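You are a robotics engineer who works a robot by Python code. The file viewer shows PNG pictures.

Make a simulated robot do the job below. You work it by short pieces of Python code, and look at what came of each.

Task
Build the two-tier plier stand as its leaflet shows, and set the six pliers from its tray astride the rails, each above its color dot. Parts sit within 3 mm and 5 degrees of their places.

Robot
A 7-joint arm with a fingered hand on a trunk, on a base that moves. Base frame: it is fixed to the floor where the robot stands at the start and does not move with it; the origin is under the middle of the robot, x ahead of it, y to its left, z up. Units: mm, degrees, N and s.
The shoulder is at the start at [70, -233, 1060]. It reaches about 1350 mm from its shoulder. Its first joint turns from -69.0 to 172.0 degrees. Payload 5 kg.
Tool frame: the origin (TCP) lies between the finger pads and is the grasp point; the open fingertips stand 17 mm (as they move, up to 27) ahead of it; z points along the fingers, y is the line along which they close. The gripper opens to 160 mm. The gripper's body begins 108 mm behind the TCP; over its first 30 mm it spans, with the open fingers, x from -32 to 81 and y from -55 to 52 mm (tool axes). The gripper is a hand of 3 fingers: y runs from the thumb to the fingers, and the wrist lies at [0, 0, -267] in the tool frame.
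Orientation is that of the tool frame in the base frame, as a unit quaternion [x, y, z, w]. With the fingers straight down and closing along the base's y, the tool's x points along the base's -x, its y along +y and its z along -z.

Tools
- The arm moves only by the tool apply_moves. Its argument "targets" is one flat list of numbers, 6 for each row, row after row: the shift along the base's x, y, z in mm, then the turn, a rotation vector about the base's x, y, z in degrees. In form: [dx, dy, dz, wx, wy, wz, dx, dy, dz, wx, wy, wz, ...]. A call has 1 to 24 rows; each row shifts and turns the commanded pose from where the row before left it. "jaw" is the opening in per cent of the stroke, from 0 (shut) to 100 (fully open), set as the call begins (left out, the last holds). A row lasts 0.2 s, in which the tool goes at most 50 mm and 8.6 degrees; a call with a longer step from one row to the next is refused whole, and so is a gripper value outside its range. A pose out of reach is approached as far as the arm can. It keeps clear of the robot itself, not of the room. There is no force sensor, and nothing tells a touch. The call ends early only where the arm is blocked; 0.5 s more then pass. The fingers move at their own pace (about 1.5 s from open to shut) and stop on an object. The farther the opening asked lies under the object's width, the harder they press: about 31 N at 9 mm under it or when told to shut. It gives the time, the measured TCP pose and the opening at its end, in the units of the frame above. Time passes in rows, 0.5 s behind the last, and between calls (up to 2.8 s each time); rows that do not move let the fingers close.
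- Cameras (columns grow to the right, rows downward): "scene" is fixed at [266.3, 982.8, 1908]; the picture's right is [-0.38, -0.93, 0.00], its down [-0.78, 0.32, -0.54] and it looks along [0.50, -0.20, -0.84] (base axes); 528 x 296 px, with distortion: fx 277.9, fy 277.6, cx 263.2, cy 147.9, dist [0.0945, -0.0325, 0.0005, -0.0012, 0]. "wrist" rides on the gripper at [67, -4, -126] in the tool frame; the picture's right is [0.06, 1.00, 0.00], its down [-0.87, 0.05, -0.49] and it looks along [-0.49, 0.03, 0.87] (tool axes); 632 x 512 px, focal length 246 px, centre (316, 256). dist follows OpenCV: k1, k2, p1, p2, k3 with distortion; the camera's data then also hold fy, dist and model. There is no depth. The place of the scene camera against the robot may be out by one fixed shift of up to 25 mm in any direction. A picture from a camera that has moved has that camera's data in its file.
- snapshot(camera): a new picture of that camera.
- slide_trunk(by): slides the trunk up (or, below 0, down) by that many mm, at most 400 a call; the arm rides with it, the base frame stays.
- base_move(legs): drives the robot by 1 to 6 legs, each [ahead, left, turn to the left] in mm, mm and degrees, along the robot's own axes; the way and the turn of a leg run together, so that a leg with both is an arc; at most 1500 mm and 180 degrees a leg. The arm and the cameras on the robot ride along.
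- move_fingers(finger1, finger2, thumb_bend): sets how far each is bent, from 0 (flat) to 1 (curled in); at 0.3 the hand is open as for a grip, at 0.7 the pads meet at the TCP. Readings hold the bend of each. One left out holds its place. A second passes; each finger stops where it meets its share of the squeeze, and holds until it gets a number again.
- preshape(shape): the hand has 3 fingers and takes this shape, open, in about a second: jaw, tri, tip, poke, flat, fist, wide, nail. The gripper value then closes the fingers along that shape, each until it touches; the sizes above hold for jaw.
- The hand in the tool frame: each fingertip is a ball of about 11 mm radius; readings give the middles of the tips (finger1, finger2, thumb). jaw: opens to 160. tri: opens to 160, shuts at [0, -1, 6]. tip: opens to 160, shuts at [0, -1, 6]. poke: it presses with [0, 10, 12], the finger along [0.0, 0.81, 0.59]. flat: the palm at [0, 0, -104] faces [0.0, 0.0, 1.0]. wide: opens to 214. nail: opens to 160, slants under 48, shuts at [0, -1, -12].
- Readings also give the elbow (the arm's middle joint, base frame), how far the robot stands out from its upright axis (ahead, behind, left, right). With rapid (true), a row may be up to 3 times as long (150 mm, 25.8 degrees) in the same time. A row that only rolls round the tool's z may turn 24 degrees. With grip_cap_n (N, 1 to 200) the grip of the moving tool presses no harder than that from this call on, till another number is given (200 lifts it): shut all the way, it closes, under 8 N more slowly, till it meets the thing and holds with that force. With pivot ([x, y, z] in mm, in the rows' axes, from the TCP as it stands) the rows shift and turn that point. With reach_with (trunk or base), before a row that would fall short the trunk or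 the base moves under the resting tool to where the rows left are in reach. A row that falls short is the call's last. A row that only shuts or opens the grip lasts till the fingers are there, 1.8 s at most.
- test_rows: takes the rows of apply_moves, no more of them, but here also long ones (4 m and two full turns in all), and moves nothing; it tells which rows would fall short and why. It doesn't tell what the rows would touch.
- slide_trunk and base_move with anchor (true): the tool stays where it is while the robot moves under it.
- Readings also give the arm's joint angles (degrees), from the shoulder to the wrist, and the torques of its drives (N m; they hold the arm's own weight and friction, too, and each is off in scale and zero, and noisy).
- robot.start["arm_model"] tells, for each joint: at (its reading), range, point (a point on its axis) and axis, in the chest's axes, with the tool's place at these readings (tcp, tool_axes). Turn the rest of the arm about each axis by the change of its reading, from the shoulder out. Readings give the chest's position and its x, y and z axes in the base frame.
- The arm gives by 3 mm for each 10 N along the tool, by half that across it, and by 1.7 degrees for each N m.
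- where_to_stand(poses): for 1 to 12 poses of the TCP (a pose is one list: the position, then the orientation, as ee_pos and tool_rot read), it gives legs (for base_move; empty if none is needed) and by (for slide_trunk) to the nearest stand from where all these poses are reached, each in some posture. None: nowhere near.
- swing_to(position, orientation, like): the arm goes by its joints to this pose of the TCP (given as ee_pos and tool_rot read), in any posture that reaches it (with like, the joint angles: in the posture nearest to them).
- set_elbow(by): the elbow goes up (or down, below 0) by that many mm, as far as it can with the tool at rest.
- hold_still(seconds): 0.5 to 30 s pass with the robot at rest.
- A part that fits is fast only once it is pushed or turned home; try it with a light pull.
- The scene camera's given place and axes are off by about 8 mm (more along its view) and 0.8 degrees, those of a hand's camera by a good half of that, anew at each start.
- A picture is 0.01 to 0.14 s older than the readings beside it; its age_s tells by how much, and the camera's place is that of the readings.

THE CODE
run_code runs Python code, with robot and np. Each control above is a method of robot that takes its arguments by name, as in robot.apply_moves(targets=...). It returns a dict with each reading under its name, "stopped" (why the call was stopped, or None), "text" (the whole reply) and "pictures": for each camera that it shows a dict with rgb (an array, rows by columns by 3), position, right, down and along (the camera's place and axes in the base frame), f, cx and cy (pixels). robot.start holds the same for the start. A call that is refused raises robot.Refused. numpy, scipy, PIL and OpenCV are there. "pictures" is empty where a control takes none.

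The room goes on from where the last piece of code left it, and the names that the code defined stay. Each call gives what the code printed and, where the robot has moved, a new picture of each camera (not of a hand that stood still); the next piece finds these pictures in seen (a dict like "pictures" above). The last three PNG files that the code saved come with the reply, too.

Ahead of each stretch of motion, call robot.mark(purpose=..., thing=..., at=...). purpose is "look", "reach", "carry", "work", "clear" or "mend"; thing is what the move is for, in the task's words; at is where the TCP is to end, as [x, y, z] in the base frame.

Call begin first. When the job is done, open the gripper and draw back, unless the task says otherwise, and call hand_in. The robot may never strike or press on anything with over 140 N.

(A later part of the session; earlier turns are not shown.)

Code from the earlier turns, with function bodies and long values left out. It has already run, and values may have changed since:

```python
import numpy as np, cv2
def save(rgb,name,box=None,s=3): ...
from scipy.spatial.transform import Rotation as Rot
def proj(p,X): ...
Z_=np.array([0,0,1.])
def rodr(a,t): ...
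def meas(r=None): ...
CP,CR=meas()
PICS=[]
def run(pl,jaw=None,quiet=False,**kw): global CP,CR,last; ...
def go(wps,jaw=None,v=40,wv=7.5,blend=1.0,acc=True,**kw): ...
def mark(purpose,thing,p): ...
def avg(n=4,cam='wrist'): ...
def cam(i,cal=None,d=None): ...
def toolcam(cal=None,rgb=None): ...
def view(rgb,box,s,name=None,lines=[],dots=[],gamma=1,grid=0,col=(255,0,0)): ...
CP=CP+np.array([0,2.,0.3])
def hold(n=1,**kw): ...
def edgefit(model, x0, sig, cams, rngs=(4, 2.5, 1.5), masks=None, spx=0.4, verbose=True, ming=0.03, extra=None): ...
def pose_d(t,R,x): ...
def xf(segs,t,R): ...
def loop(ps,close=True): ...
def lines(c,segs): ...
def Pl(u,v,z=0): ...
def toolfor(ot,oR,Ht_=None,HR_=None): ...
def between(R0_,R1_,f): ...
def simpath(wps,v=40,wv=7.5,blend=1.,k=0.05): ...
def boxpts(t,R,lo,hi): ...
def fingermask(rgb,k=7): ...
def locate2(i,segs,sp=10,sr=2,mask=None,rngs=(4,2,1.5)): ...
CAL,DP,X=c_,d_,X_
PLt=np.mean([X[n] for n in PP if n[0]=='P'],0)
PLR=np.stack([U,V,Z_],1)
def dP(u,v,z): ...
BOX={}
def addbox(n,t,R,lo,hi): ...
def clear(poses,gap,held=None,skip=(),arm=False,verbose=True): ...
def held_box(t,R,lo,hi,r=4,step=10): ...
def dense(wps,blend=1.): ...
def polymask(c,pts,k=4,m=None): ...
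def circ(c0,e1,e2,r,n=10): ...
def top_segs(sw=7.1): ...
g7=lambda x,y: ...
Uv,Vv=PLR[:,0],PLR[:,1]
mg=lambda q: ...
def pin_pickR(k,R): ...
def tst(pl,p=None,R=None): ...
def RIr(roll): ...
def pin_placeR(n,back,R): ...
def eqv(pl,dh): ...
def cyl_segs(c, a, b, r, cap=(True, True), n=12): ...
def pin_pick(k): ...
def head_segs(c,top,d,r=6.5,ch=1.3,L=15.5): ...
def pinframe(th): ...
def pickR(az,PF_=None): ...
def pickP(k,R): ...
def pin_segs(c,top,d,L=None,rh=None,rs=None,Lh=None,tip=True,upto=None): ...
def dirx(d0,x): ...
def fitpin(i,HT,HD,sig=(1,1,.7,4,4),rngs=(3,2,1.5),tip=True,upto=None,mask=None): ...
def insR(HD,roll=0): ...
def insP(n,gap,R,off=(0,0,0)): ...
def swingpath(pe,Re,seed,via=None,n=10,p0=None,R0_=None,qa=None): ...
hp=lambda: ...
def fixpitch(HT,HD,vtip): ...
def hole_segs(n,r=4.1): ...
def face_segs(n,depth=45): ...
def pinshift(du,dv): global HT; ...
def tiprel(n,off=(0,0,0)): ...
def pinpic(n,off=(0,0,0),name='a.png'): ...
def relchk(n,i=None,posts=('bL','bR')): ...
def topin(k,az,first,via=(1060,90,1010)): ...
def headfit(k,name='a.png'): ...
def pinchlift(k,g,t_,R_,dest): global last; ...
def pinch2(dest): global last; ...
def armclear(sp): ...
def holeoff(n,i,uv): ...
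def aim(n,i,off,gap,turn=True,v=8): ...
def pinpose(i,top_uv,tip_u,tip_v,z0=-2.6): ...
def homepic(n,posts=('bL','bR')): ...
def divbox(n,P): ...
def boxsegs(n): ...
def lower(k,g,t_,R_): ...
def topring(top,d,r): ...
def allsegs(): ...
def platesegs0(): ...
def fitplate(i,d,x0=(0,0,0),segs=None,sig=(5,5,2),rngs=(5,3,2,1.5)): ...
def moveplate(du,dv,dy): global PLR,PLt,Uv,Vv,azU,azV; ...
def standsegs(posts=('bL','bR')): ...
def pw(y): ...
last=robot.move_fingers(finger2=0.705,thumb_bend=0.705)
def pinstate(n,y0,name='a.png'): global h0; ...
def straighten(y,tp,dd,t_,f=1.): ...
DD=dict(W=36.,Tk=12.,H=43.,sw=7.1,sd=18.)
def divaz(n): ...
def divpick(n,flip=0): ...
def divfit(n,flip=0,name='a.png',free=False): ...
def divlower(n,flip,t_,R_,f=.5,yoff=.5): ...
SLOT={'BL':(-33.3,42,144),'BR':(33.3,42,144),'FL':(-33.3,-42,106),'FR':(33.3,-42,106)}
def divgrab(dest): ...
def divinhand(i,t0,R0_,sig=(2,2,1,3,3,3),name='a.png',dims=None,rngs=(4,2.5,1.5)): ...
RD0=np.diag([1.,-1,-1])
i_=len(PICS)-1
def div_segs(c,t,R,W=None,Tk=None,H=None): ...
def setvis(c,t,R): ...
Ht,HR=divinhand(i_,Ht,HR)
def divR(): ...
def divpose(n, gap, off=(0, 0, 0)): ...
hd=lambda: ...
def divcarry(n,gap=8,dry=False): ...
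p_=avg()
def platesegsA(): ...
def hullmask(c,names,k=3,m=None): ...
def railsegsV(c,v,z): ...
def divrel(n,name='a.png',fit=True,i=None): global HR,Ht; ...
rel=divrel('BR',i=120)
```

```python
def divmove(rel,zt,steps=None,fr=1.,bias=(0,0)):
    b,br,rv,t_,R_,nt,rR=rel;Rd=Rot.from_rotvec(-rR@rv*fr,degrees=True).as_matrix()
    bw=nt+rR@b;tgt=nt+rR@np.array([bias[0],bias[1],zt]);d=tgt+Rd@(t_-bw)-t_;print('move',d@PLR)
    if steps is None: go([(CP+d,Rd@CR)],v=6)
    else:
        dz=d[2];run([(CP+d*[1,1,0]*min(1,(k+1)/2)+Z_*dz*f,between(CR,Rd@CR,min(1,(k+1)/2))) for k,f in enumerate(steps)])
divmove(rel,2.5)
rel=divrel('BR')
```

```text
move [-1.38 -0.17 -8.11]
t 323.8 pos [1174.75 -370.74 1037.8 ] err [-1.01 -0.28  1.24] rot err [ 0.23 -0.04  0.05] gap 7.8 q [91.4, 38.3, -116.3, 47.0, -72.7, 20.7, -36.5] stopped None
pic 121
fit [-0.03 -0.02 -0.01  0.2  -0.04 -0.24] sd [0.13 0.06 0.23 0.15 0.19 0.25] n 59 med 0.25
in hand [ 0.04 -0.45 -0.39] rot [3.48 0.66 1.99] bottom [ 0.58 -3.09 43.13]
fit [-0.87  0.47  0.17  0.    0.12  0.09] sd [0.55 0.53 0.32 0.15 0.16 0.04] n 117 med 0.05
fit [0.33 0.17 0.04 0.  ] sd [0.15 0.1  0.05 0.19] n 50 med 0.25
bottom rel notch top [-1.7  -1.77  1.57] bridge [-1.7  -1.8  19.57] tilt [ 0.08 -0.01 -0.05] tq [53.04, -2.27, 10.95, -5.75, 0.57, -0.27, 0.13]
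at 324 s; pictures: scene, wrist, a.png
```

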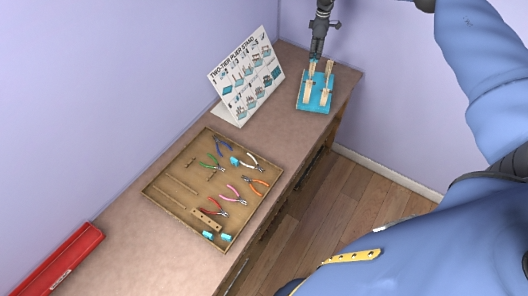

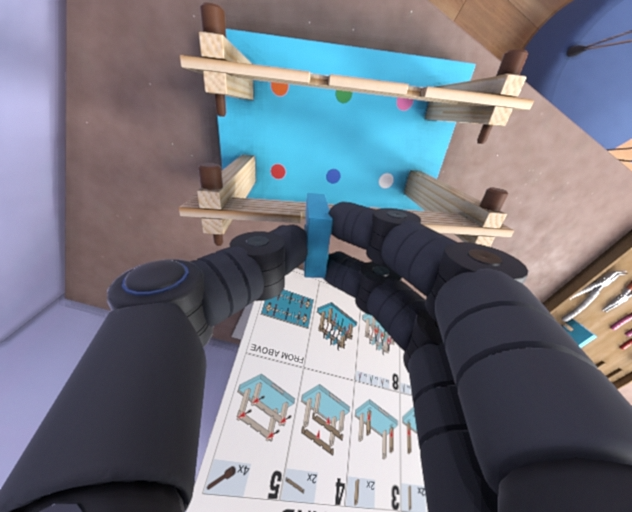

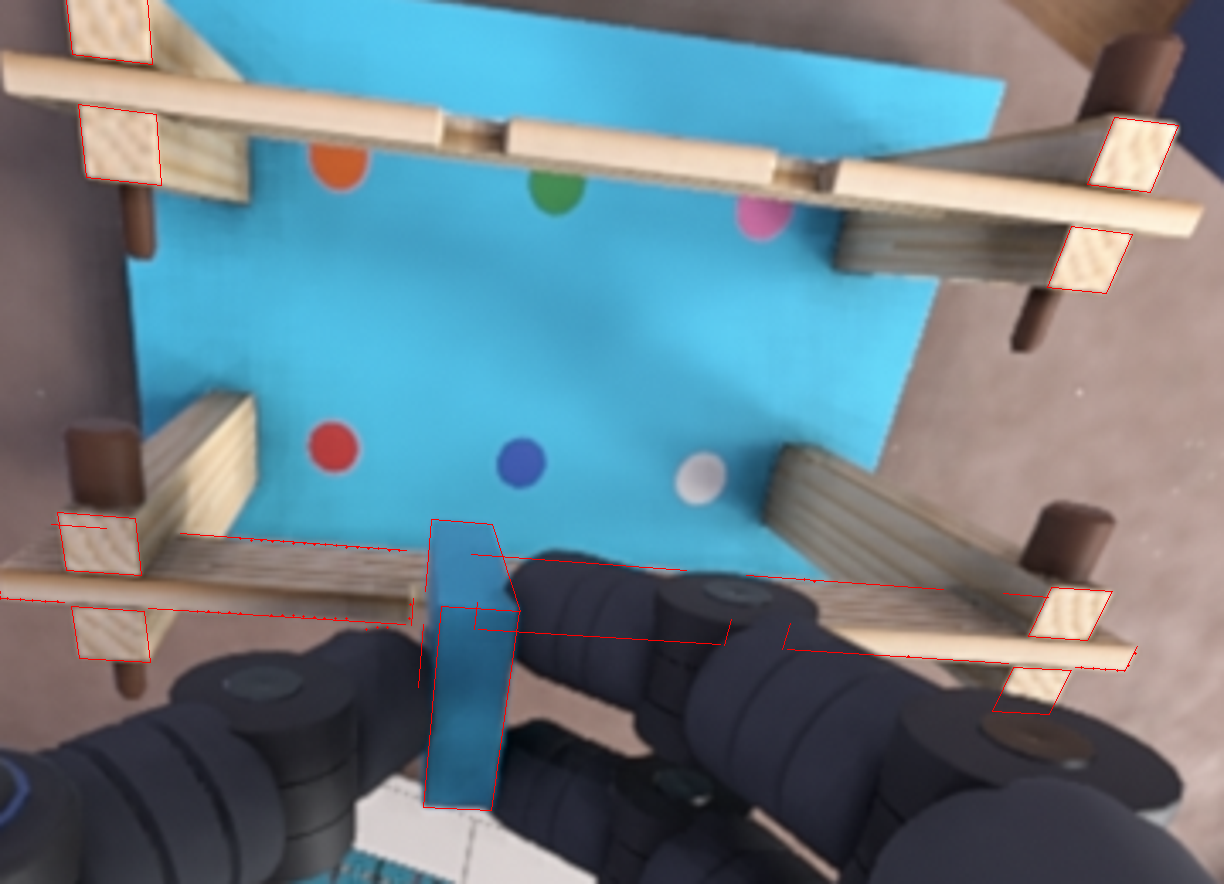

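```python
divmove(rel,0.3)
rel=divrel('BR')
```

```text
move [ 1.71  1.83 -1.27]
t 324.7 pos [1177.94 -373.68 1037.6 ] err [-0.13 -2.26  2.31] rot err [ 0.25 -0.13  0.  ] gap 7.8 q [91.2, 37.7, -116.5, 45.9, -72.7, 21.2, -36.9] stopped None
pic 122
fit [ 0.03  0.01 -0.   -0.08  0.07  0.09] sd [0.13 0.06 0.22 0.16 0.2  0.24] n 59 med 0.22
in hand [ 0.07 -0.46 -0.39] rot [3.39 0.59 1.89] bottom [ 0.56 -3.04 43.13]
fit [-0.79  1.48 -0.71  0.04  0.1   0.08] sd [0.54 0.52 0.33 0.15 0.16 0.04] n 116 med 0.05
fit [ 0.32  0.11 -0.01  0.08] sd [0.17 0.09 0.04 0.19] n 65 med 0.23
bottom rel notch top [0.8  0.55 0.16] bridge [ 0.86  0.5  18.16] tilt [0.16 0.17 0.07] tq [53.25, -1.84, 10.45, -5.58, 0.58, -0.43, 0.13]
at 325 s; pictures: scene, wrist, a.png
```

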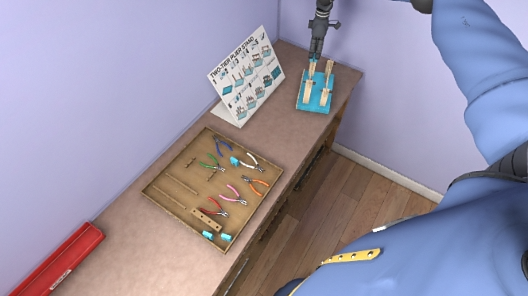

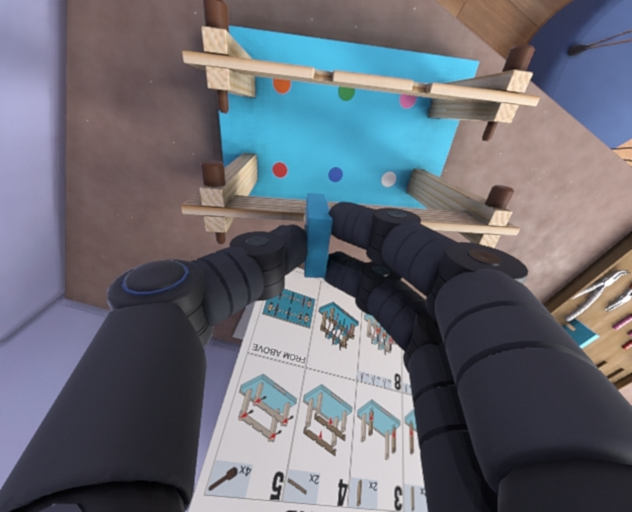

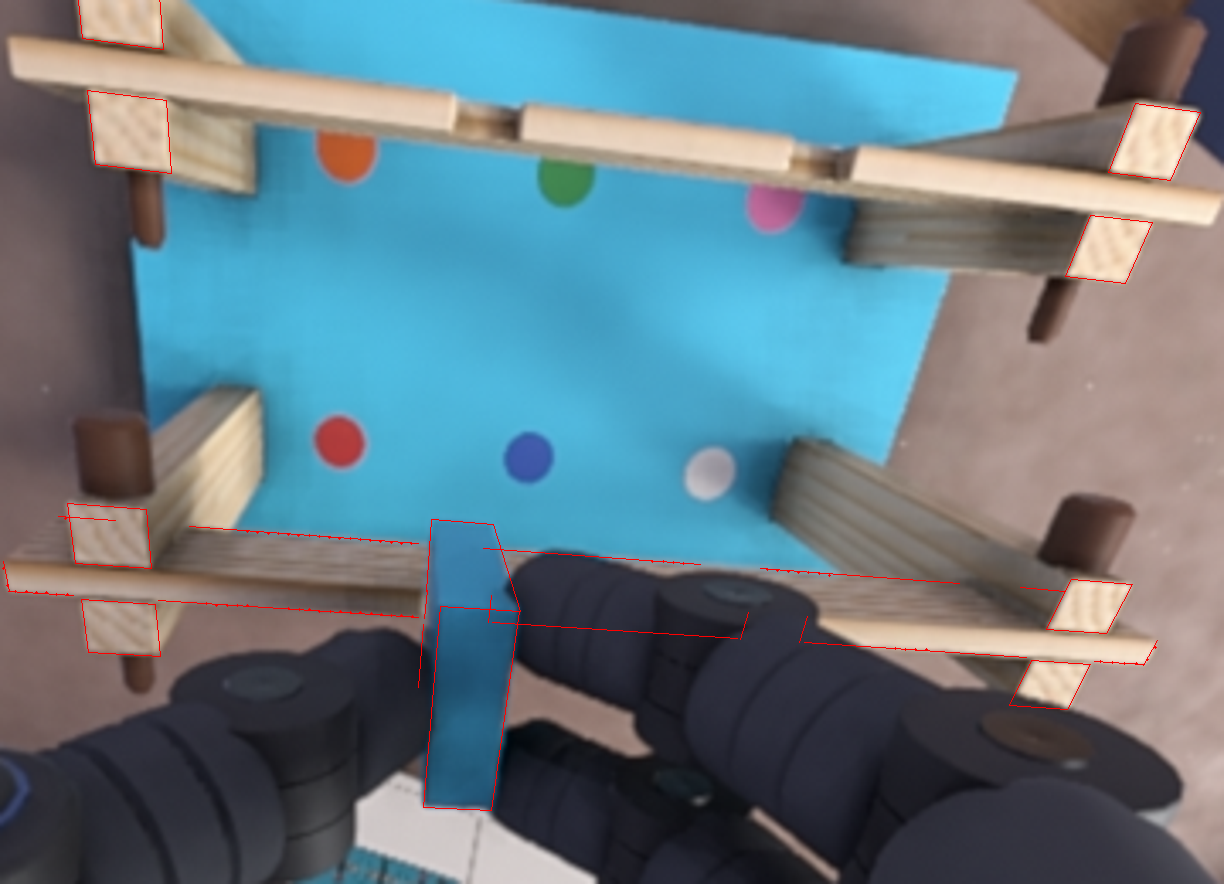

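```python
mark('work','a divider',CP-Z_*26)
divmove(rel,-12,[.12,.3,.5,.7,.87,1],bias=(.3,.2))
rel=divrel('BR')
```

```text
move [ -0.64  -0.23 -12.16]
t 326.3 pos [1177.21 -372.81 1024.  ] err [-0.42 -1.9   0.88] rot err [-0.07  0.07  0.08] gap 7.8 q [90.3, 37.5, -116.4, 45.8, -71.9, 20.4, -36.6] stopped None
pic 123
fit [ 0.01  0.02  0.07  0.1   0.01 -0.08] sd [0.13 0.06 0.25 0.16 0.2  0.25] n 58 med 0.25
in hand [ 0.07 -0.48 -0.46] rot [3.5  0.58 1.97] bottom [ 0.56 -3.13 43.05]
fit [-0.54  0.57  0.37 -0.02  0.09  0.13] sd [0.51 0.49 0.31 0.14 0.16 0.03] n 125 med 0.05
fit [ 0.24  0.35 -0.01  0.08] sd [0.15 0.09 0.04 0.16] n 47 med 0.25
bottom rel notch top [  1.17   0.01 -11.9 ] bridge [1.01 0.1  6.1 ] tilt [-0.28 -0.51  0.03] tq [54.53, -1.28, 10.63, -5.3, 0.63, -0.21, 0.17]
at 326 s; pictures: scene, wrist, a.png
```

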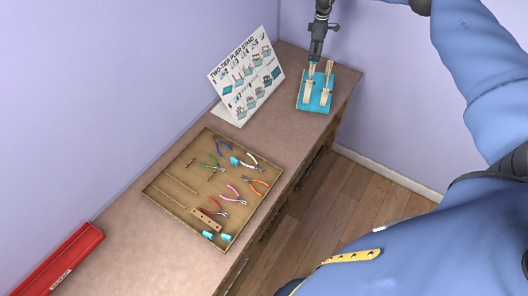

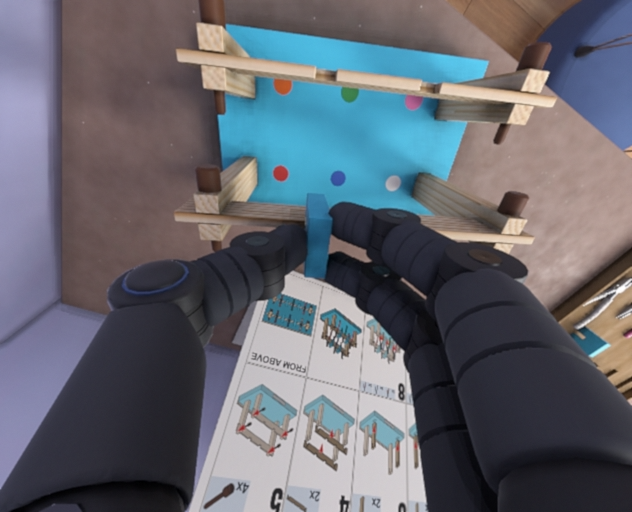

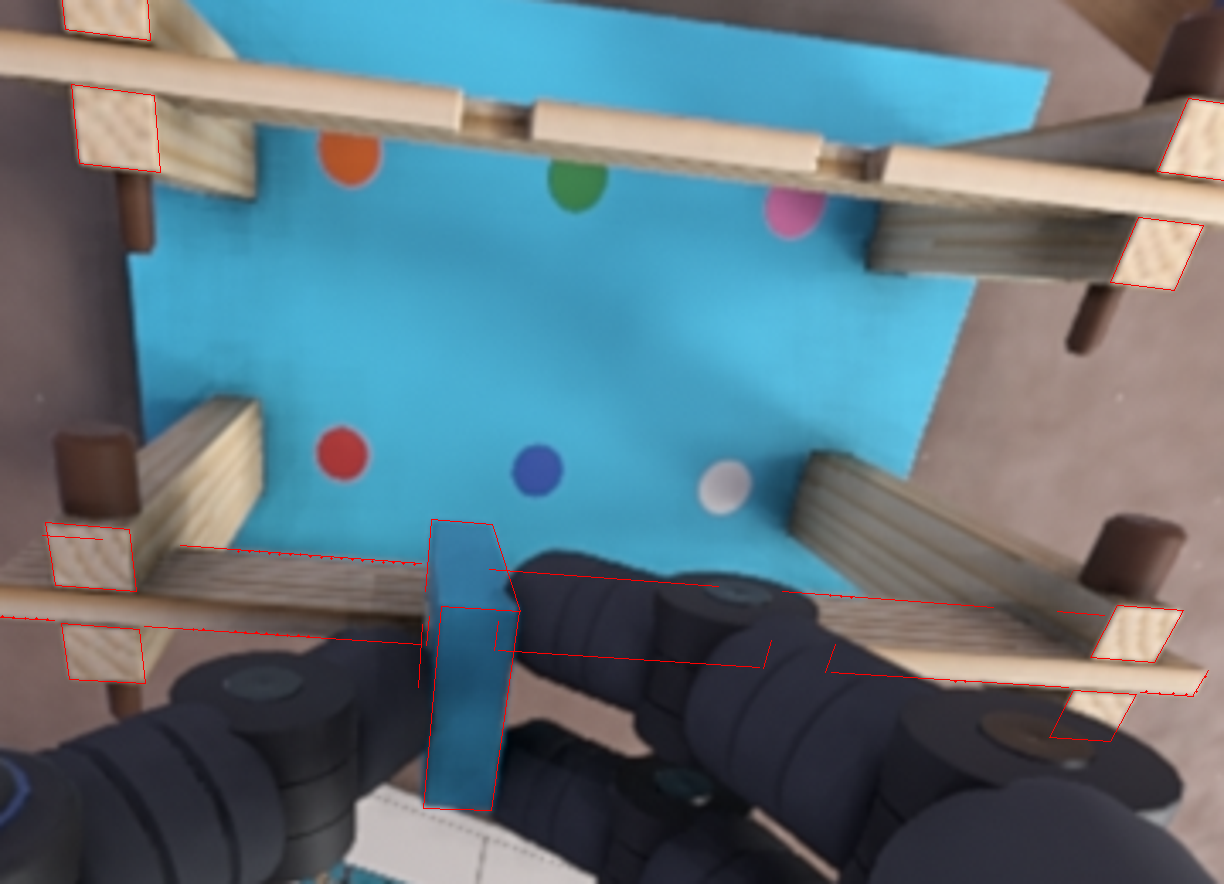

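```python
divmove(rel,-22,[.1,.25,.45,.65,.85,1],bias=(0,0))
rel=divrel('BR')
```

```text
move [ -0.79  -0.22 -10.09]
t 327.7 pos [1177.2  -369.64 1013.8 ] err [0.05 0.6  0.77] rot err [-0.09 -0.03  0.11] gap 7.8 q [89.4, 37.3, -116.2, 45.1, -71.5, 21.1, -36.9] stopped None
pic 124
fit [ 0.06  0.04  0.11 -0.01  0.06  0.08] sd [0.13 0.06 0.24 0.18 0.2  0.24] n 57 med 0.26
in hand [ 0.13 -0.51 -0.58] rot [3.49 0.52 1.89] bottom [ 0.58 -3.15 42.94]
fit [-0.08 -0.08  0.5  -0.01  0.1   0.14] sd [0.47 0.45 0.29 0.14 0.15 0.03] n 137 med 0.05
fit [-1.23 -0.06  0.11  0.35] sd [0.12 0.1  0.05 0.14] n 41 med 0.44
bottom rel notch top [ -0.21   0.71 -22.68] bridge [-0.17  0.66 -4.68] tilt [0.17 0.11 0.02] tq [53.21, -1.37, 10.7, -4.76, 0.51, -0.46, 0.25]
at 328 s; pictures: scene, wrist, a.png
```

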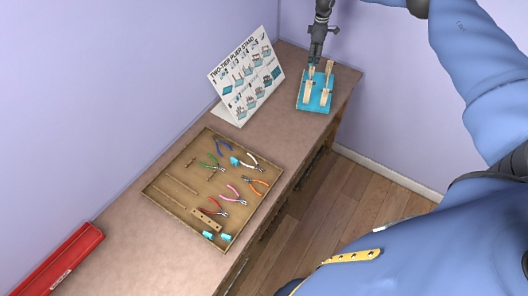

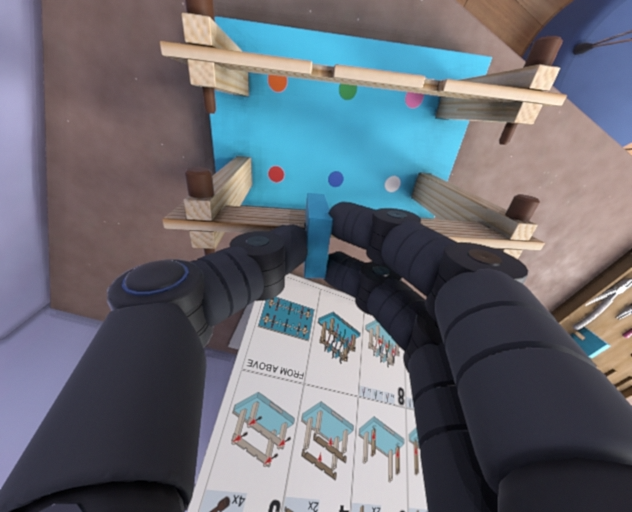

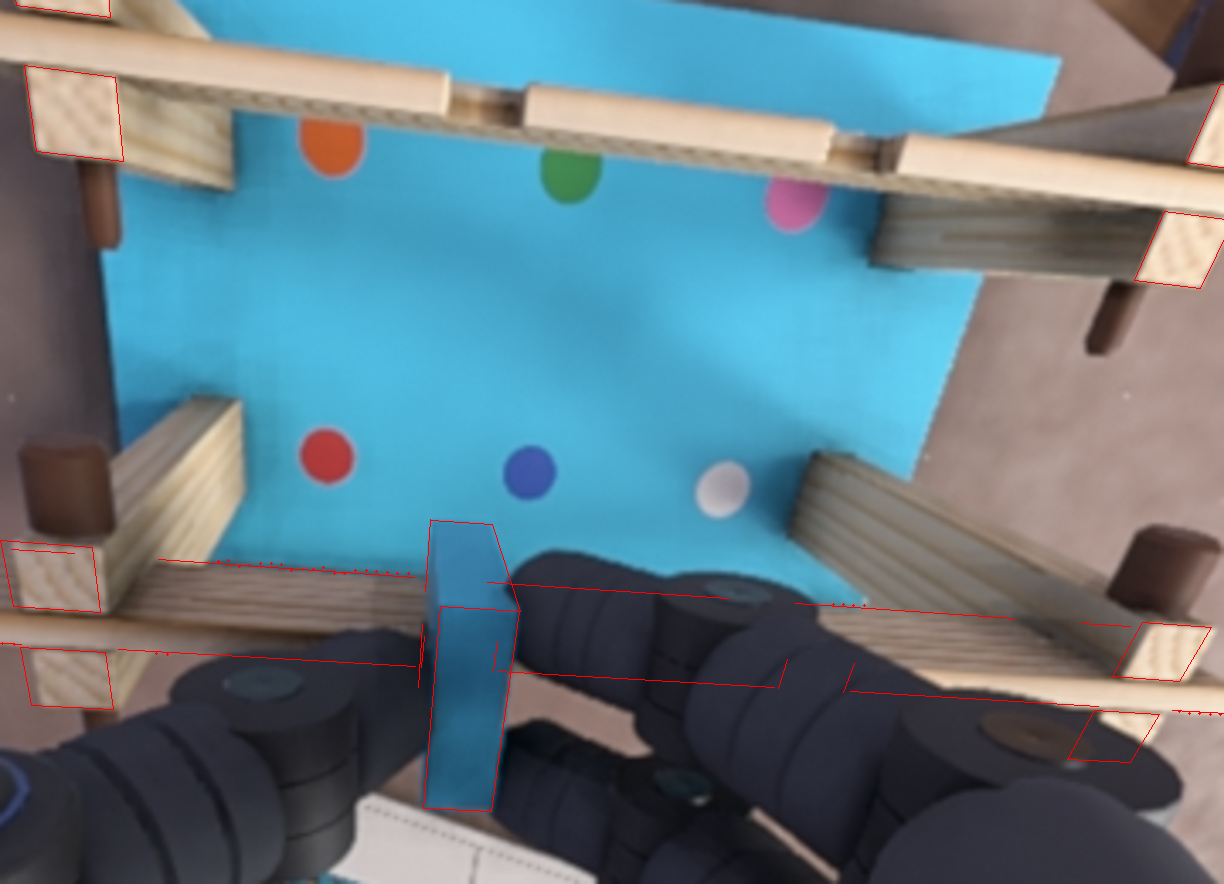

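```python
def divfinish(n,rel,extra=.7):
    b=rel[0];rs=(rel[5]-Pl(*SLOT[n]))@PLR;d=dP(-rs[0]*.7,-rs[1]*.7,-26-extra-b[2]);print('move',d@PLR)
    run([(CP+d*.55,CR),(CP+d,CR)]);r2=divrel(n,None)
    mark('clear','the divider',CP+Z_*30);run([(CP+Z_*.7,CR)],jaw=17)
    go([(CP+Z_*28,CR)],v=20)
    p_=avg();i=len(PICS)-1;u0,v0,z0=SLOT[n];addbox('D'+n,Pl(u0,v0,z0),PLR,(-6,-18,-26),(6,18,17.6))
    c_=cam(i);m0=fingermask(c_['rgb']);m1=hullmask(c_,['rF','rB','fL','fR','bL','bR','pfL','pfR']+[k for k in BOX if k.startswith('D')],5,m0)
    locate2(i,xf(platesegsA(),PLt,PLR),1.2,.2,m1,(3,2,1.5));c_=cam(i)
    t0=Pl(u0,v0,z0+17.6);R0_=divR();setvis(c_,t0,R0_)
    x=edgefit(lambda x,j:div_segs(c_,*pose_d(t0,R0_,x)),np.zeros(6),[.6,.6,3,2,2,2],[c_],(3,2,1.5),masks=[m0],ming=.015);t,R=pose_d(t0,R0_,x)
    print('divider top vs nominal',(t-t0)@PLR,'tilt',x[3:]);u,v=proj(c_,t)[0].round().astype(int)
    view(c_['rgb'],(u-70,v-80,u+70,v+50),6,'a.png',lines=lines(c_,div_segs(c_,t0,R0_)))
divfinish('BR',rel)
```

```text
move [ 0.86 -0.   -4.02]
t 328.4 pos [1178.33 -371.88 1013.2 ] err [ 0.88 -0.83  4.19] rot err [-0.1  -0.14  0.  ] gap 7.8 q [89.2, 37.1, -116.2, 44.5, -71.3, 21.2, -37.2] stopped None
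pic 125
fit [-0.05 -0.29  0.05  0.65 -0.17  0.05] sd [0.13 0.06 0.24 0.19 0.19 0.25] n 56 med 0.23
in hand [ 0.07 -0.22 -0.61] rot [4.13 0.71 1.84] bottom [ 0.66 -3.35 42.88]
fit [-1.07  0.75 -0.12 -0.03  0.12  0.17] sd [0.46 0.45 0.29 0.14 0.15 0.03] n 137 med 0.05
fit [-0.14  0.14  0.1   0.16] sd [0.12 0.1  0.04 0.14] n 41 med 0.24
bottom rel notch top [  0.43   0.55 -23.74] bridge [ 0.23  0.54 -5.74] tilt [ 0.04 -0.66  0.08] tq [48.61, -1.89, 8.85, -4.8, 0.66, -0.3, 0.24]
t 329.9 pos [1176.31 -371.82 1014.2 ] err [-1.14 -0.77  4.49] rot err [-0.21 -0.13  0.1 ] gap 31.2 q [89.2, 37.2, -116.2, 44.5, -71.3, 21.1, -37.2] stopped None
t 331.1 pos [1175.5  -372.11 1036.7 ] err [-1.95 -1.06 -1.01] rot err [-0.09 -0.03  0.11] gap 28.1 q [91.0, 37.8, -116.0, 45.7, -73.0, 21.0, -37.2] stopped None
pic 126
fit [-0.1   0.41  0.41 -0.02  0.05  0.08] sd [0.54 0.52 0.33 0.15 0.16 0.04] n 117 med 0.07
fit [-0.36  0.74  0.23 -0.45 -0.06  0.71] sd [0.23 0.1  0.52 0.21 0.25 0.33] n 61 med 0.39
divider top vs nominal [0.74 0.36 0.23] tilt [-0.45 -0.06  0.71]
at 331 s; pictures: scene, wrist, a.png
```

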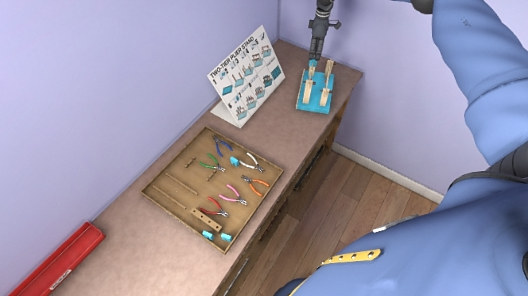

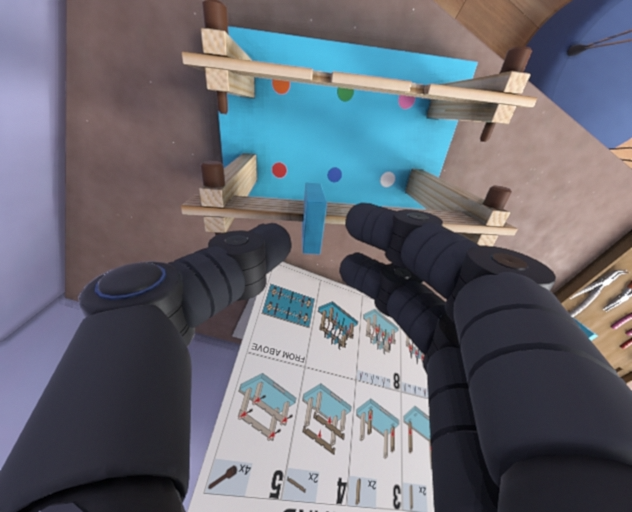

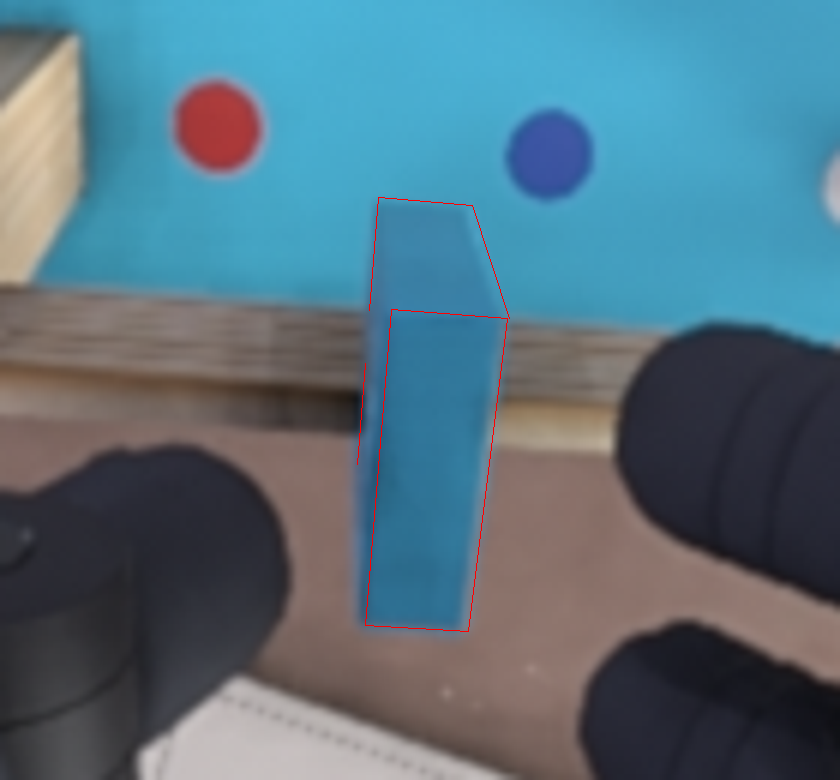

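```python
def todiv(n,flip=0,zup=24):
    pk,Rk=divpick(n,flip);top=max(CP[2],Pl(0,0,144+18+17+18)[2])
    wps=[(np.array([*CP[:2],top])+np.array([-3,15,0]),CR),(np.array([1110,-150,top]),between(CR,Rk,.2)),(pk+Z_*75+np.array([0,-25,0]),Rk),(pk+Z_*zup,Rk)]
    clear(dense(wps,1.2),28);armclear(simpath(wps,48,8.3,1.2));return wps,pk
BOX.pop('d4')
wps,pk=todiv('d3');mark('reach','a divider',pk)
go(wps,v=48,wv=8.3,blend=1.2,jaw=17)
dt,dR,t_,R_=divfit('d3')
```

```text
clear 67 {'tray': (35.0, 66, [15.0, 25.0, 6.0]), 'bL': (36.1, 15, [0.0, -26.0, 4.0]), 'rB': (32.0, 0, [0.0, -26.0, 4.0]), 'pbL': (39.1, 15, [0.0, -26.0, 4.0]), 'd3': (16.2, 66, [15.0, 25.0, 6.0]), 'DBR': (16.4, 1, [0.0, -26.0, 4.0])}
arm min l [-232. -346. -371. -368.] min z [1424. 1253. 1160. 1105.] margin 11.0 end [  81.   18. -111.   89.  -67.   -8.   48.    0.]
t 335.4 pos [1227.73  226.98  893.3 ] err [-0.58 -2.94  0.3 ] rot err [0.   0.   0.16] gap 28.1 q [79.1, 18.9, -106.7, 89.3, -69.7, -10.3, 46.8] stopped None
pic 127
fit [ 0.7   0.1  -0.56  1.08 -0.   -0.    0.  ] sd [0.13 0.05 0.26 0.27 0.01 0.01 0.01] n 66 med 0.28
div [1229.    229.52  868.44] -0.8020143906217415 in tool [-2.02  3.01 24.06]
at 335 s; pictures: scene, wrist, a.png
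```

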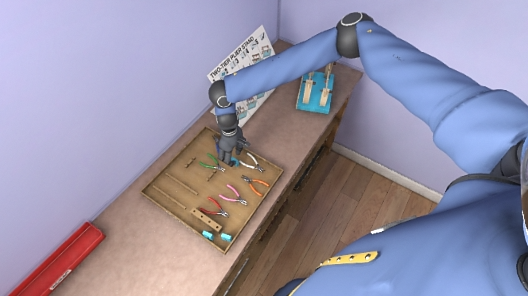

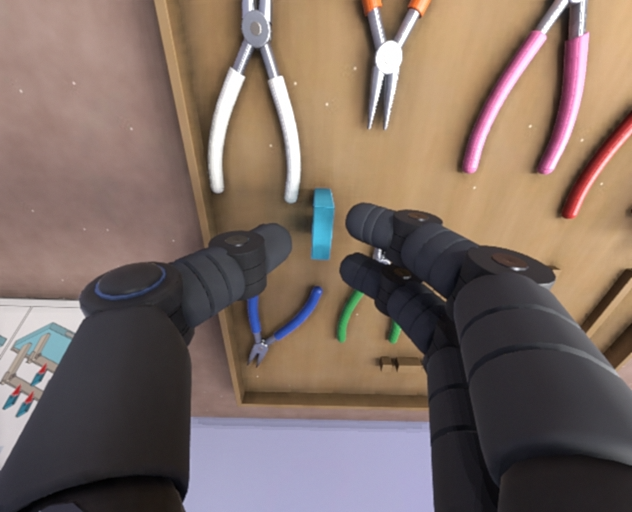

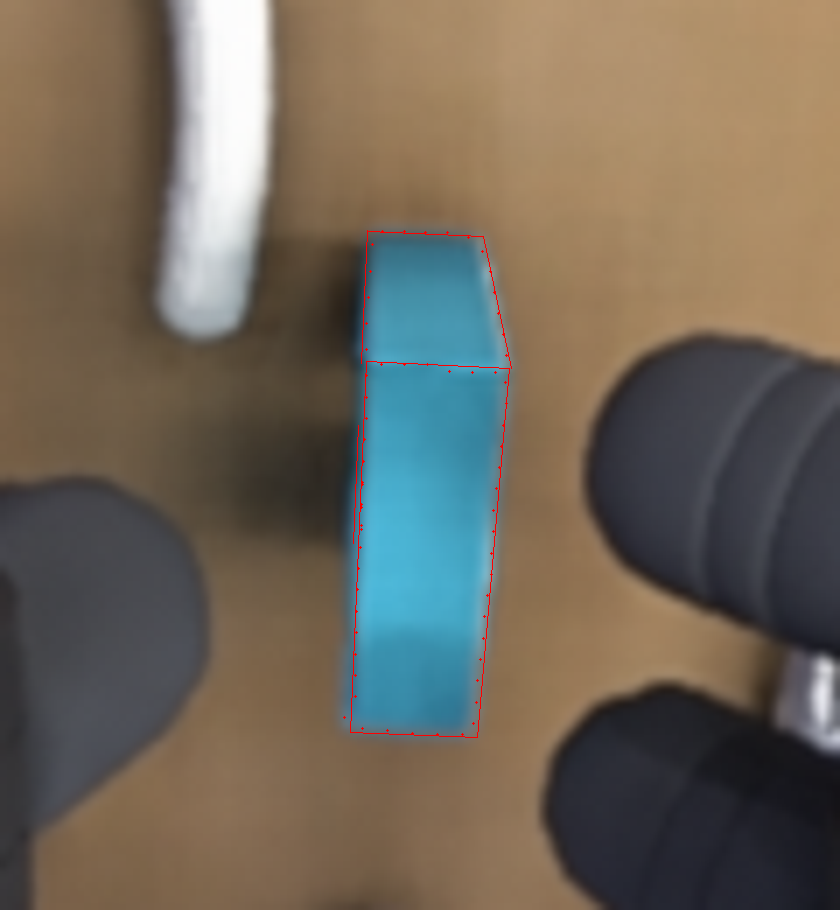

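```python
def divtake(n,flip,t_,R_,dest,f=.4):
    global Ht,HR
    dt,dR,t_,R_=divlower(n,flip,t_,R_,f);e=(dt-t_)@R_
    if abs(e[0])>1.6 or abs(e[1]+.5)>2.5 or not -1.8<e[2]<1.6:
        run([(CP+R_@(e-[0,-.5,0])*.8,CR)]);dt,dR,t_,R_=divfit(n,flip,'b.png');e=(dt-t_)@R_
    divgrab(dest);BOX.pop(n);Ht,HR=divinhand(len(PICS)-1,np.array([e[0],-.3,e[2]]),Rot.from_rotvec([2,0,1],degrees=True).as_matrix()@RD0,name=None);Ht,HR=divinhand(len(PICS)-1,Ht,HR)
divtake('d3',0,t_,R_,Pl(*SLOT['BL'])+Z_*17)
```

```text
t 336.7 pos [1228.74  228.97  871.2 ] err [-0.84 -2.39  2.  ] rot err [-0.13  0.04 -0.25] gap 28.1 q [77.9, 18.1, -107.8, 87.2, -68.0, -10.7, 45.2] stopped None
pic 128
fit [-1.26 -0.49 -0.48 -0.02  0.   -0.01 -0.  ] sd [0.12 0.04 0.23 0.21 0.01 0.01 0.01] n 72 med 0.34
div [1227.74  229.03  868.52] -0.8194295094235328 in tool [0.67 0.73 2.55]
t 337.3 pos [1228.11  229.64  868.2 ] err [-0.95 -2.71  1.05] rot err [-0.13  0.04 -0.25] gap 28.1 q [77.7, 17.9, -107.8, 87.1, -67.9, -10.9, 45.2] stopped None
pic 129
fit [ 1.28 -0.21 -0.78 -0.3   0.   -0.01 -0.  ] sd [0.12 0.05 0.23 0.22 0.01 0.01 0.01] n 69 med 0.4
div [1229.02  228.83  868.22] -1.1202321224120455 in tool [-0.34 -1.01 -0.52]
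t 339.0 pos [1227.89  229.67  868.2 ] err [-1.17 -2.68  1.05] rot err [-0.13  0.04 -0.25] gap 8.5 q [77.7, 17.9, -107.8, 87.1, -67.9, -10.9, 45.2] stopped None
[[15.0, 13.4, 6.3], [-15.0, 13.7, 6.0], [0.0, -14.7, 4.7]]
pic 130
t 340.2 pos [1228.59  230.16  909.7 ] err [-0.47 -2.19  2.55] rot err [-0.13  0.04 -0.25] gap 8.4 q [80.0, 18.9, -106.1, 90.0, -70.7, -9.8, 47.1] stopped None
[[15.0, 13.4, 6.3], [-14.8, 13.9, 6.1], [0.0, -14.7, 4.7]]
pic 131
fit [ 0.55 -0.12  1.06  1.21  0.41  1.1 ] sd [0.18 0.06 0.37 0.14 0.2  0.22] n 55 med 0.13
in hand [ 0.21 -0.13 -1.57] rot [ 3.21 -0.38 -0.11] bottom [-0.09 -2.58 41.96]
fit [ 0.1   0.03  0.23 -0.01  0.04 -0.02] sd [0.18 0.06 0.37 0.14 0.2  0.22] n 55 med 0.12
in hand [ 0.31 -0.15 -1.8 ] rot [ 3.21 -0.42 -0.09] bottom [-0.02 -2.58 41.73]
at 340 s; pictures: scene, wrist, b.png, a.png
```

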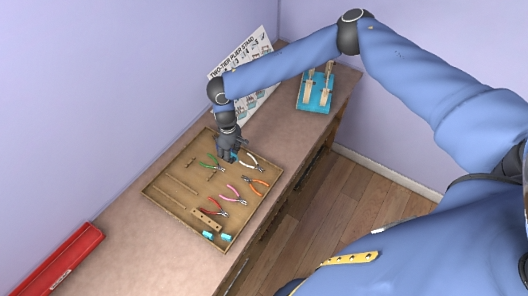

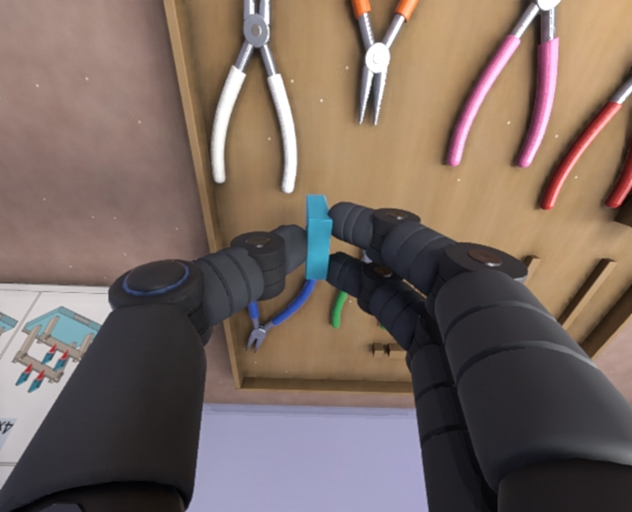

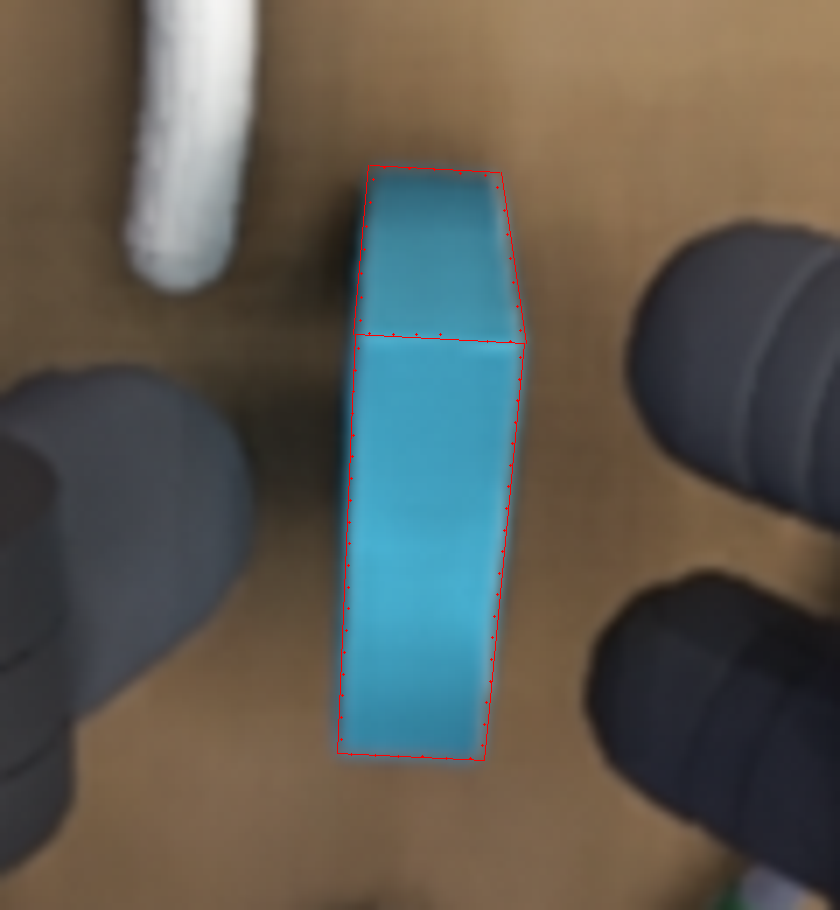

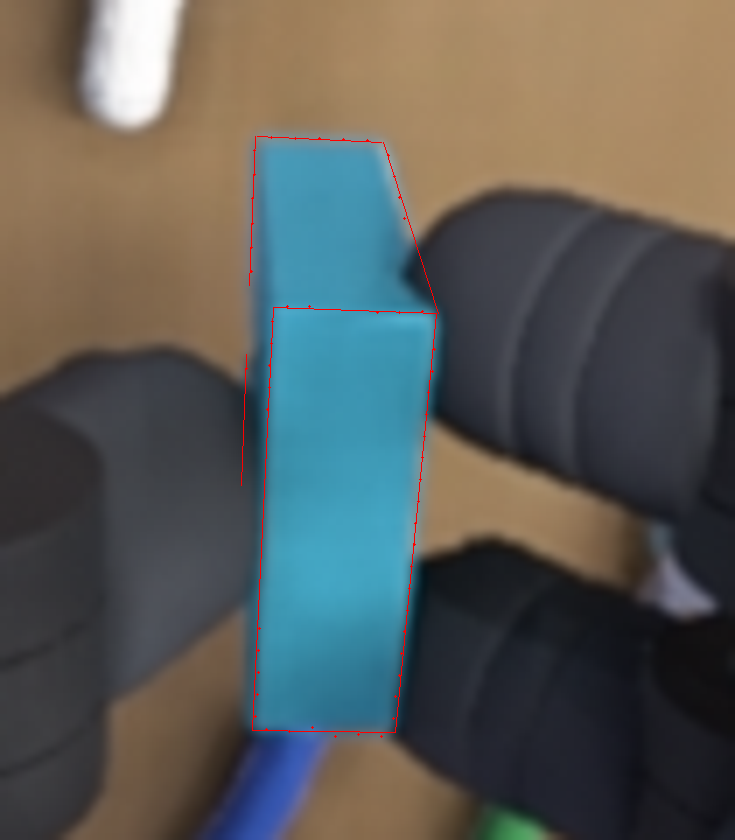

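```python
divcarry('BL',7)
rel=divrel('BL');print(meas()[0]-CP)
```

```text
clear 65 {'tray': (34.1, 0, 'held'), 'bL': (37.2, 56, 'held'), 'rB': (7.0, 64, 'held'), 'DBR': (39.3, 64, [0.0, -21.0, -2.0])}
arm min l [-232. -300. -323. -320.] min z [1428. 1286. 1193. 1138.] margin 12.0 end [  95.   43. -118.   63.  -71.   17.  -24.    0.]
t 343.8 pos [1150.  -313.1 1042.8] err [-3.21 -3.74  0.51] rot err [ 0.12  0.08 -0.07] gap 8.4 q [95.0, 43.3, -117.6, 63.6, -71.2, 16.2, -23.9] stopped None
pic 132
fit [-0.6   0.18 -0.11  0.35 -0.61 -0.43] sd [0.13 0.06 0.23 0.16 0.2  0.24] n 57 med 0.22
in hand [-0.29 -0.33 -1.71] rot [3.56 0.17 0.36] bottom [-0.15 -3.03 41.81]
fit [-0.28 -0.21  0.06 -0.03  0.08  0.17] sd [0.58 0.53 0.32 0.15 0.16 0.04] n 116 med 0.06
fit [ 0.03  0.29 -0.06  0.09] sd [0.22 0.1  0.07 0.22] n 52 med 0.15
bottom rel notch top [ 3.45 -4.96  6.86] bridge [ 3.38 -4.74 24.86] tilt [-0.7  -0.23 -0.32] tq [48.62, -3.6, 14.05, -4.41, 0.44, -0.55, 0.25]
[-3.21 -3.74  0.51]
at 344 s; pictures: scene, wrist, a.png
```

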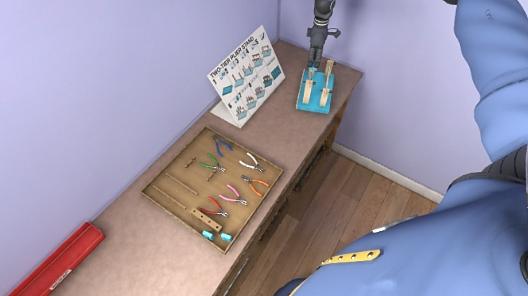

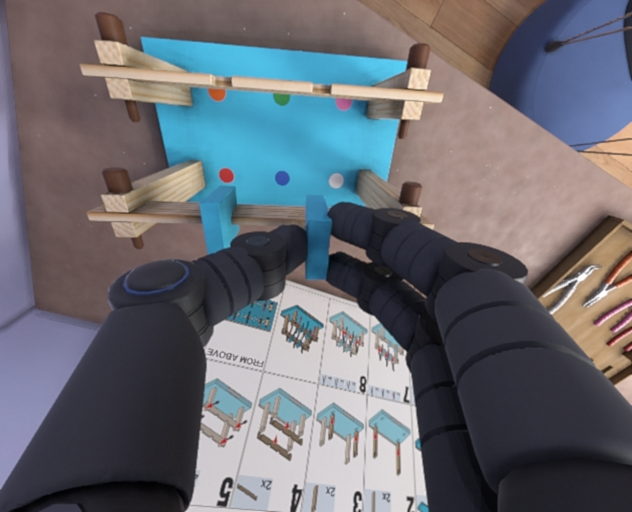

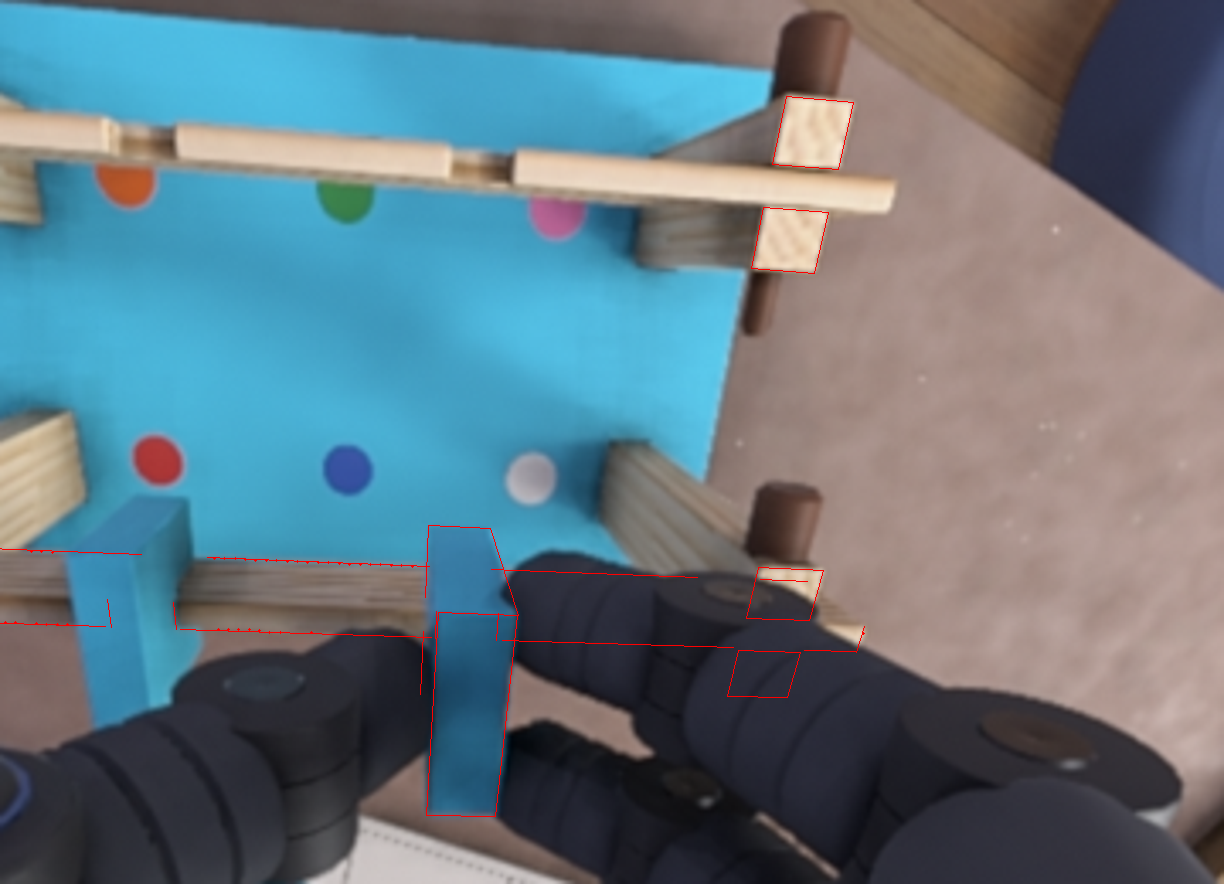

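```python
divmove(rel,2,bias=rel[0][:2]*.33)
rel=divrel('BL')
```

```text
move [-2.15  2.81 -4.86]
t 345.3 pos [1152.74 -310.01 1037.4 ] err [-2.34 -3.65 -0.03] rot err [-0.17  0.16  0.11] gap 8.4 q [94.6, 43.3, -117.3, 64.0, -70.7, 16.2, -23.9] stopped None
pic 133
fit [-0.11 -0.   -0.09  0.06 -0.14  0.09] sd [0.12 0.06 0.22 0.18 0.19 0.24] n 58 med 0.21
in hand [-0.41 -0.33 -1.62] rot [3.62 0.31 0.27] bottom [-0.16 -3.08 41.89]
fit [ 0.18  0.22  0.25 -0.02  0.04  0.09] sd [0.57 0.51 0.33 0.14 0.16 0.04] n 120 med 0.06
fit [0.04 0.05 0.05 0.06] sd [0.16 0.08 0.06 0.17] n 61 med 0.28
bottom rel notch top [0.02 0.53 2.39] bridge [-0.04  0.62 20.39] tilt [-0.29 -0.2   0.14] tq [50.67, -3.53, 13.68, -4.3, 0.55, -0.42, 0.31]
at 345 s; pictures: scene, wrist, a.png
```

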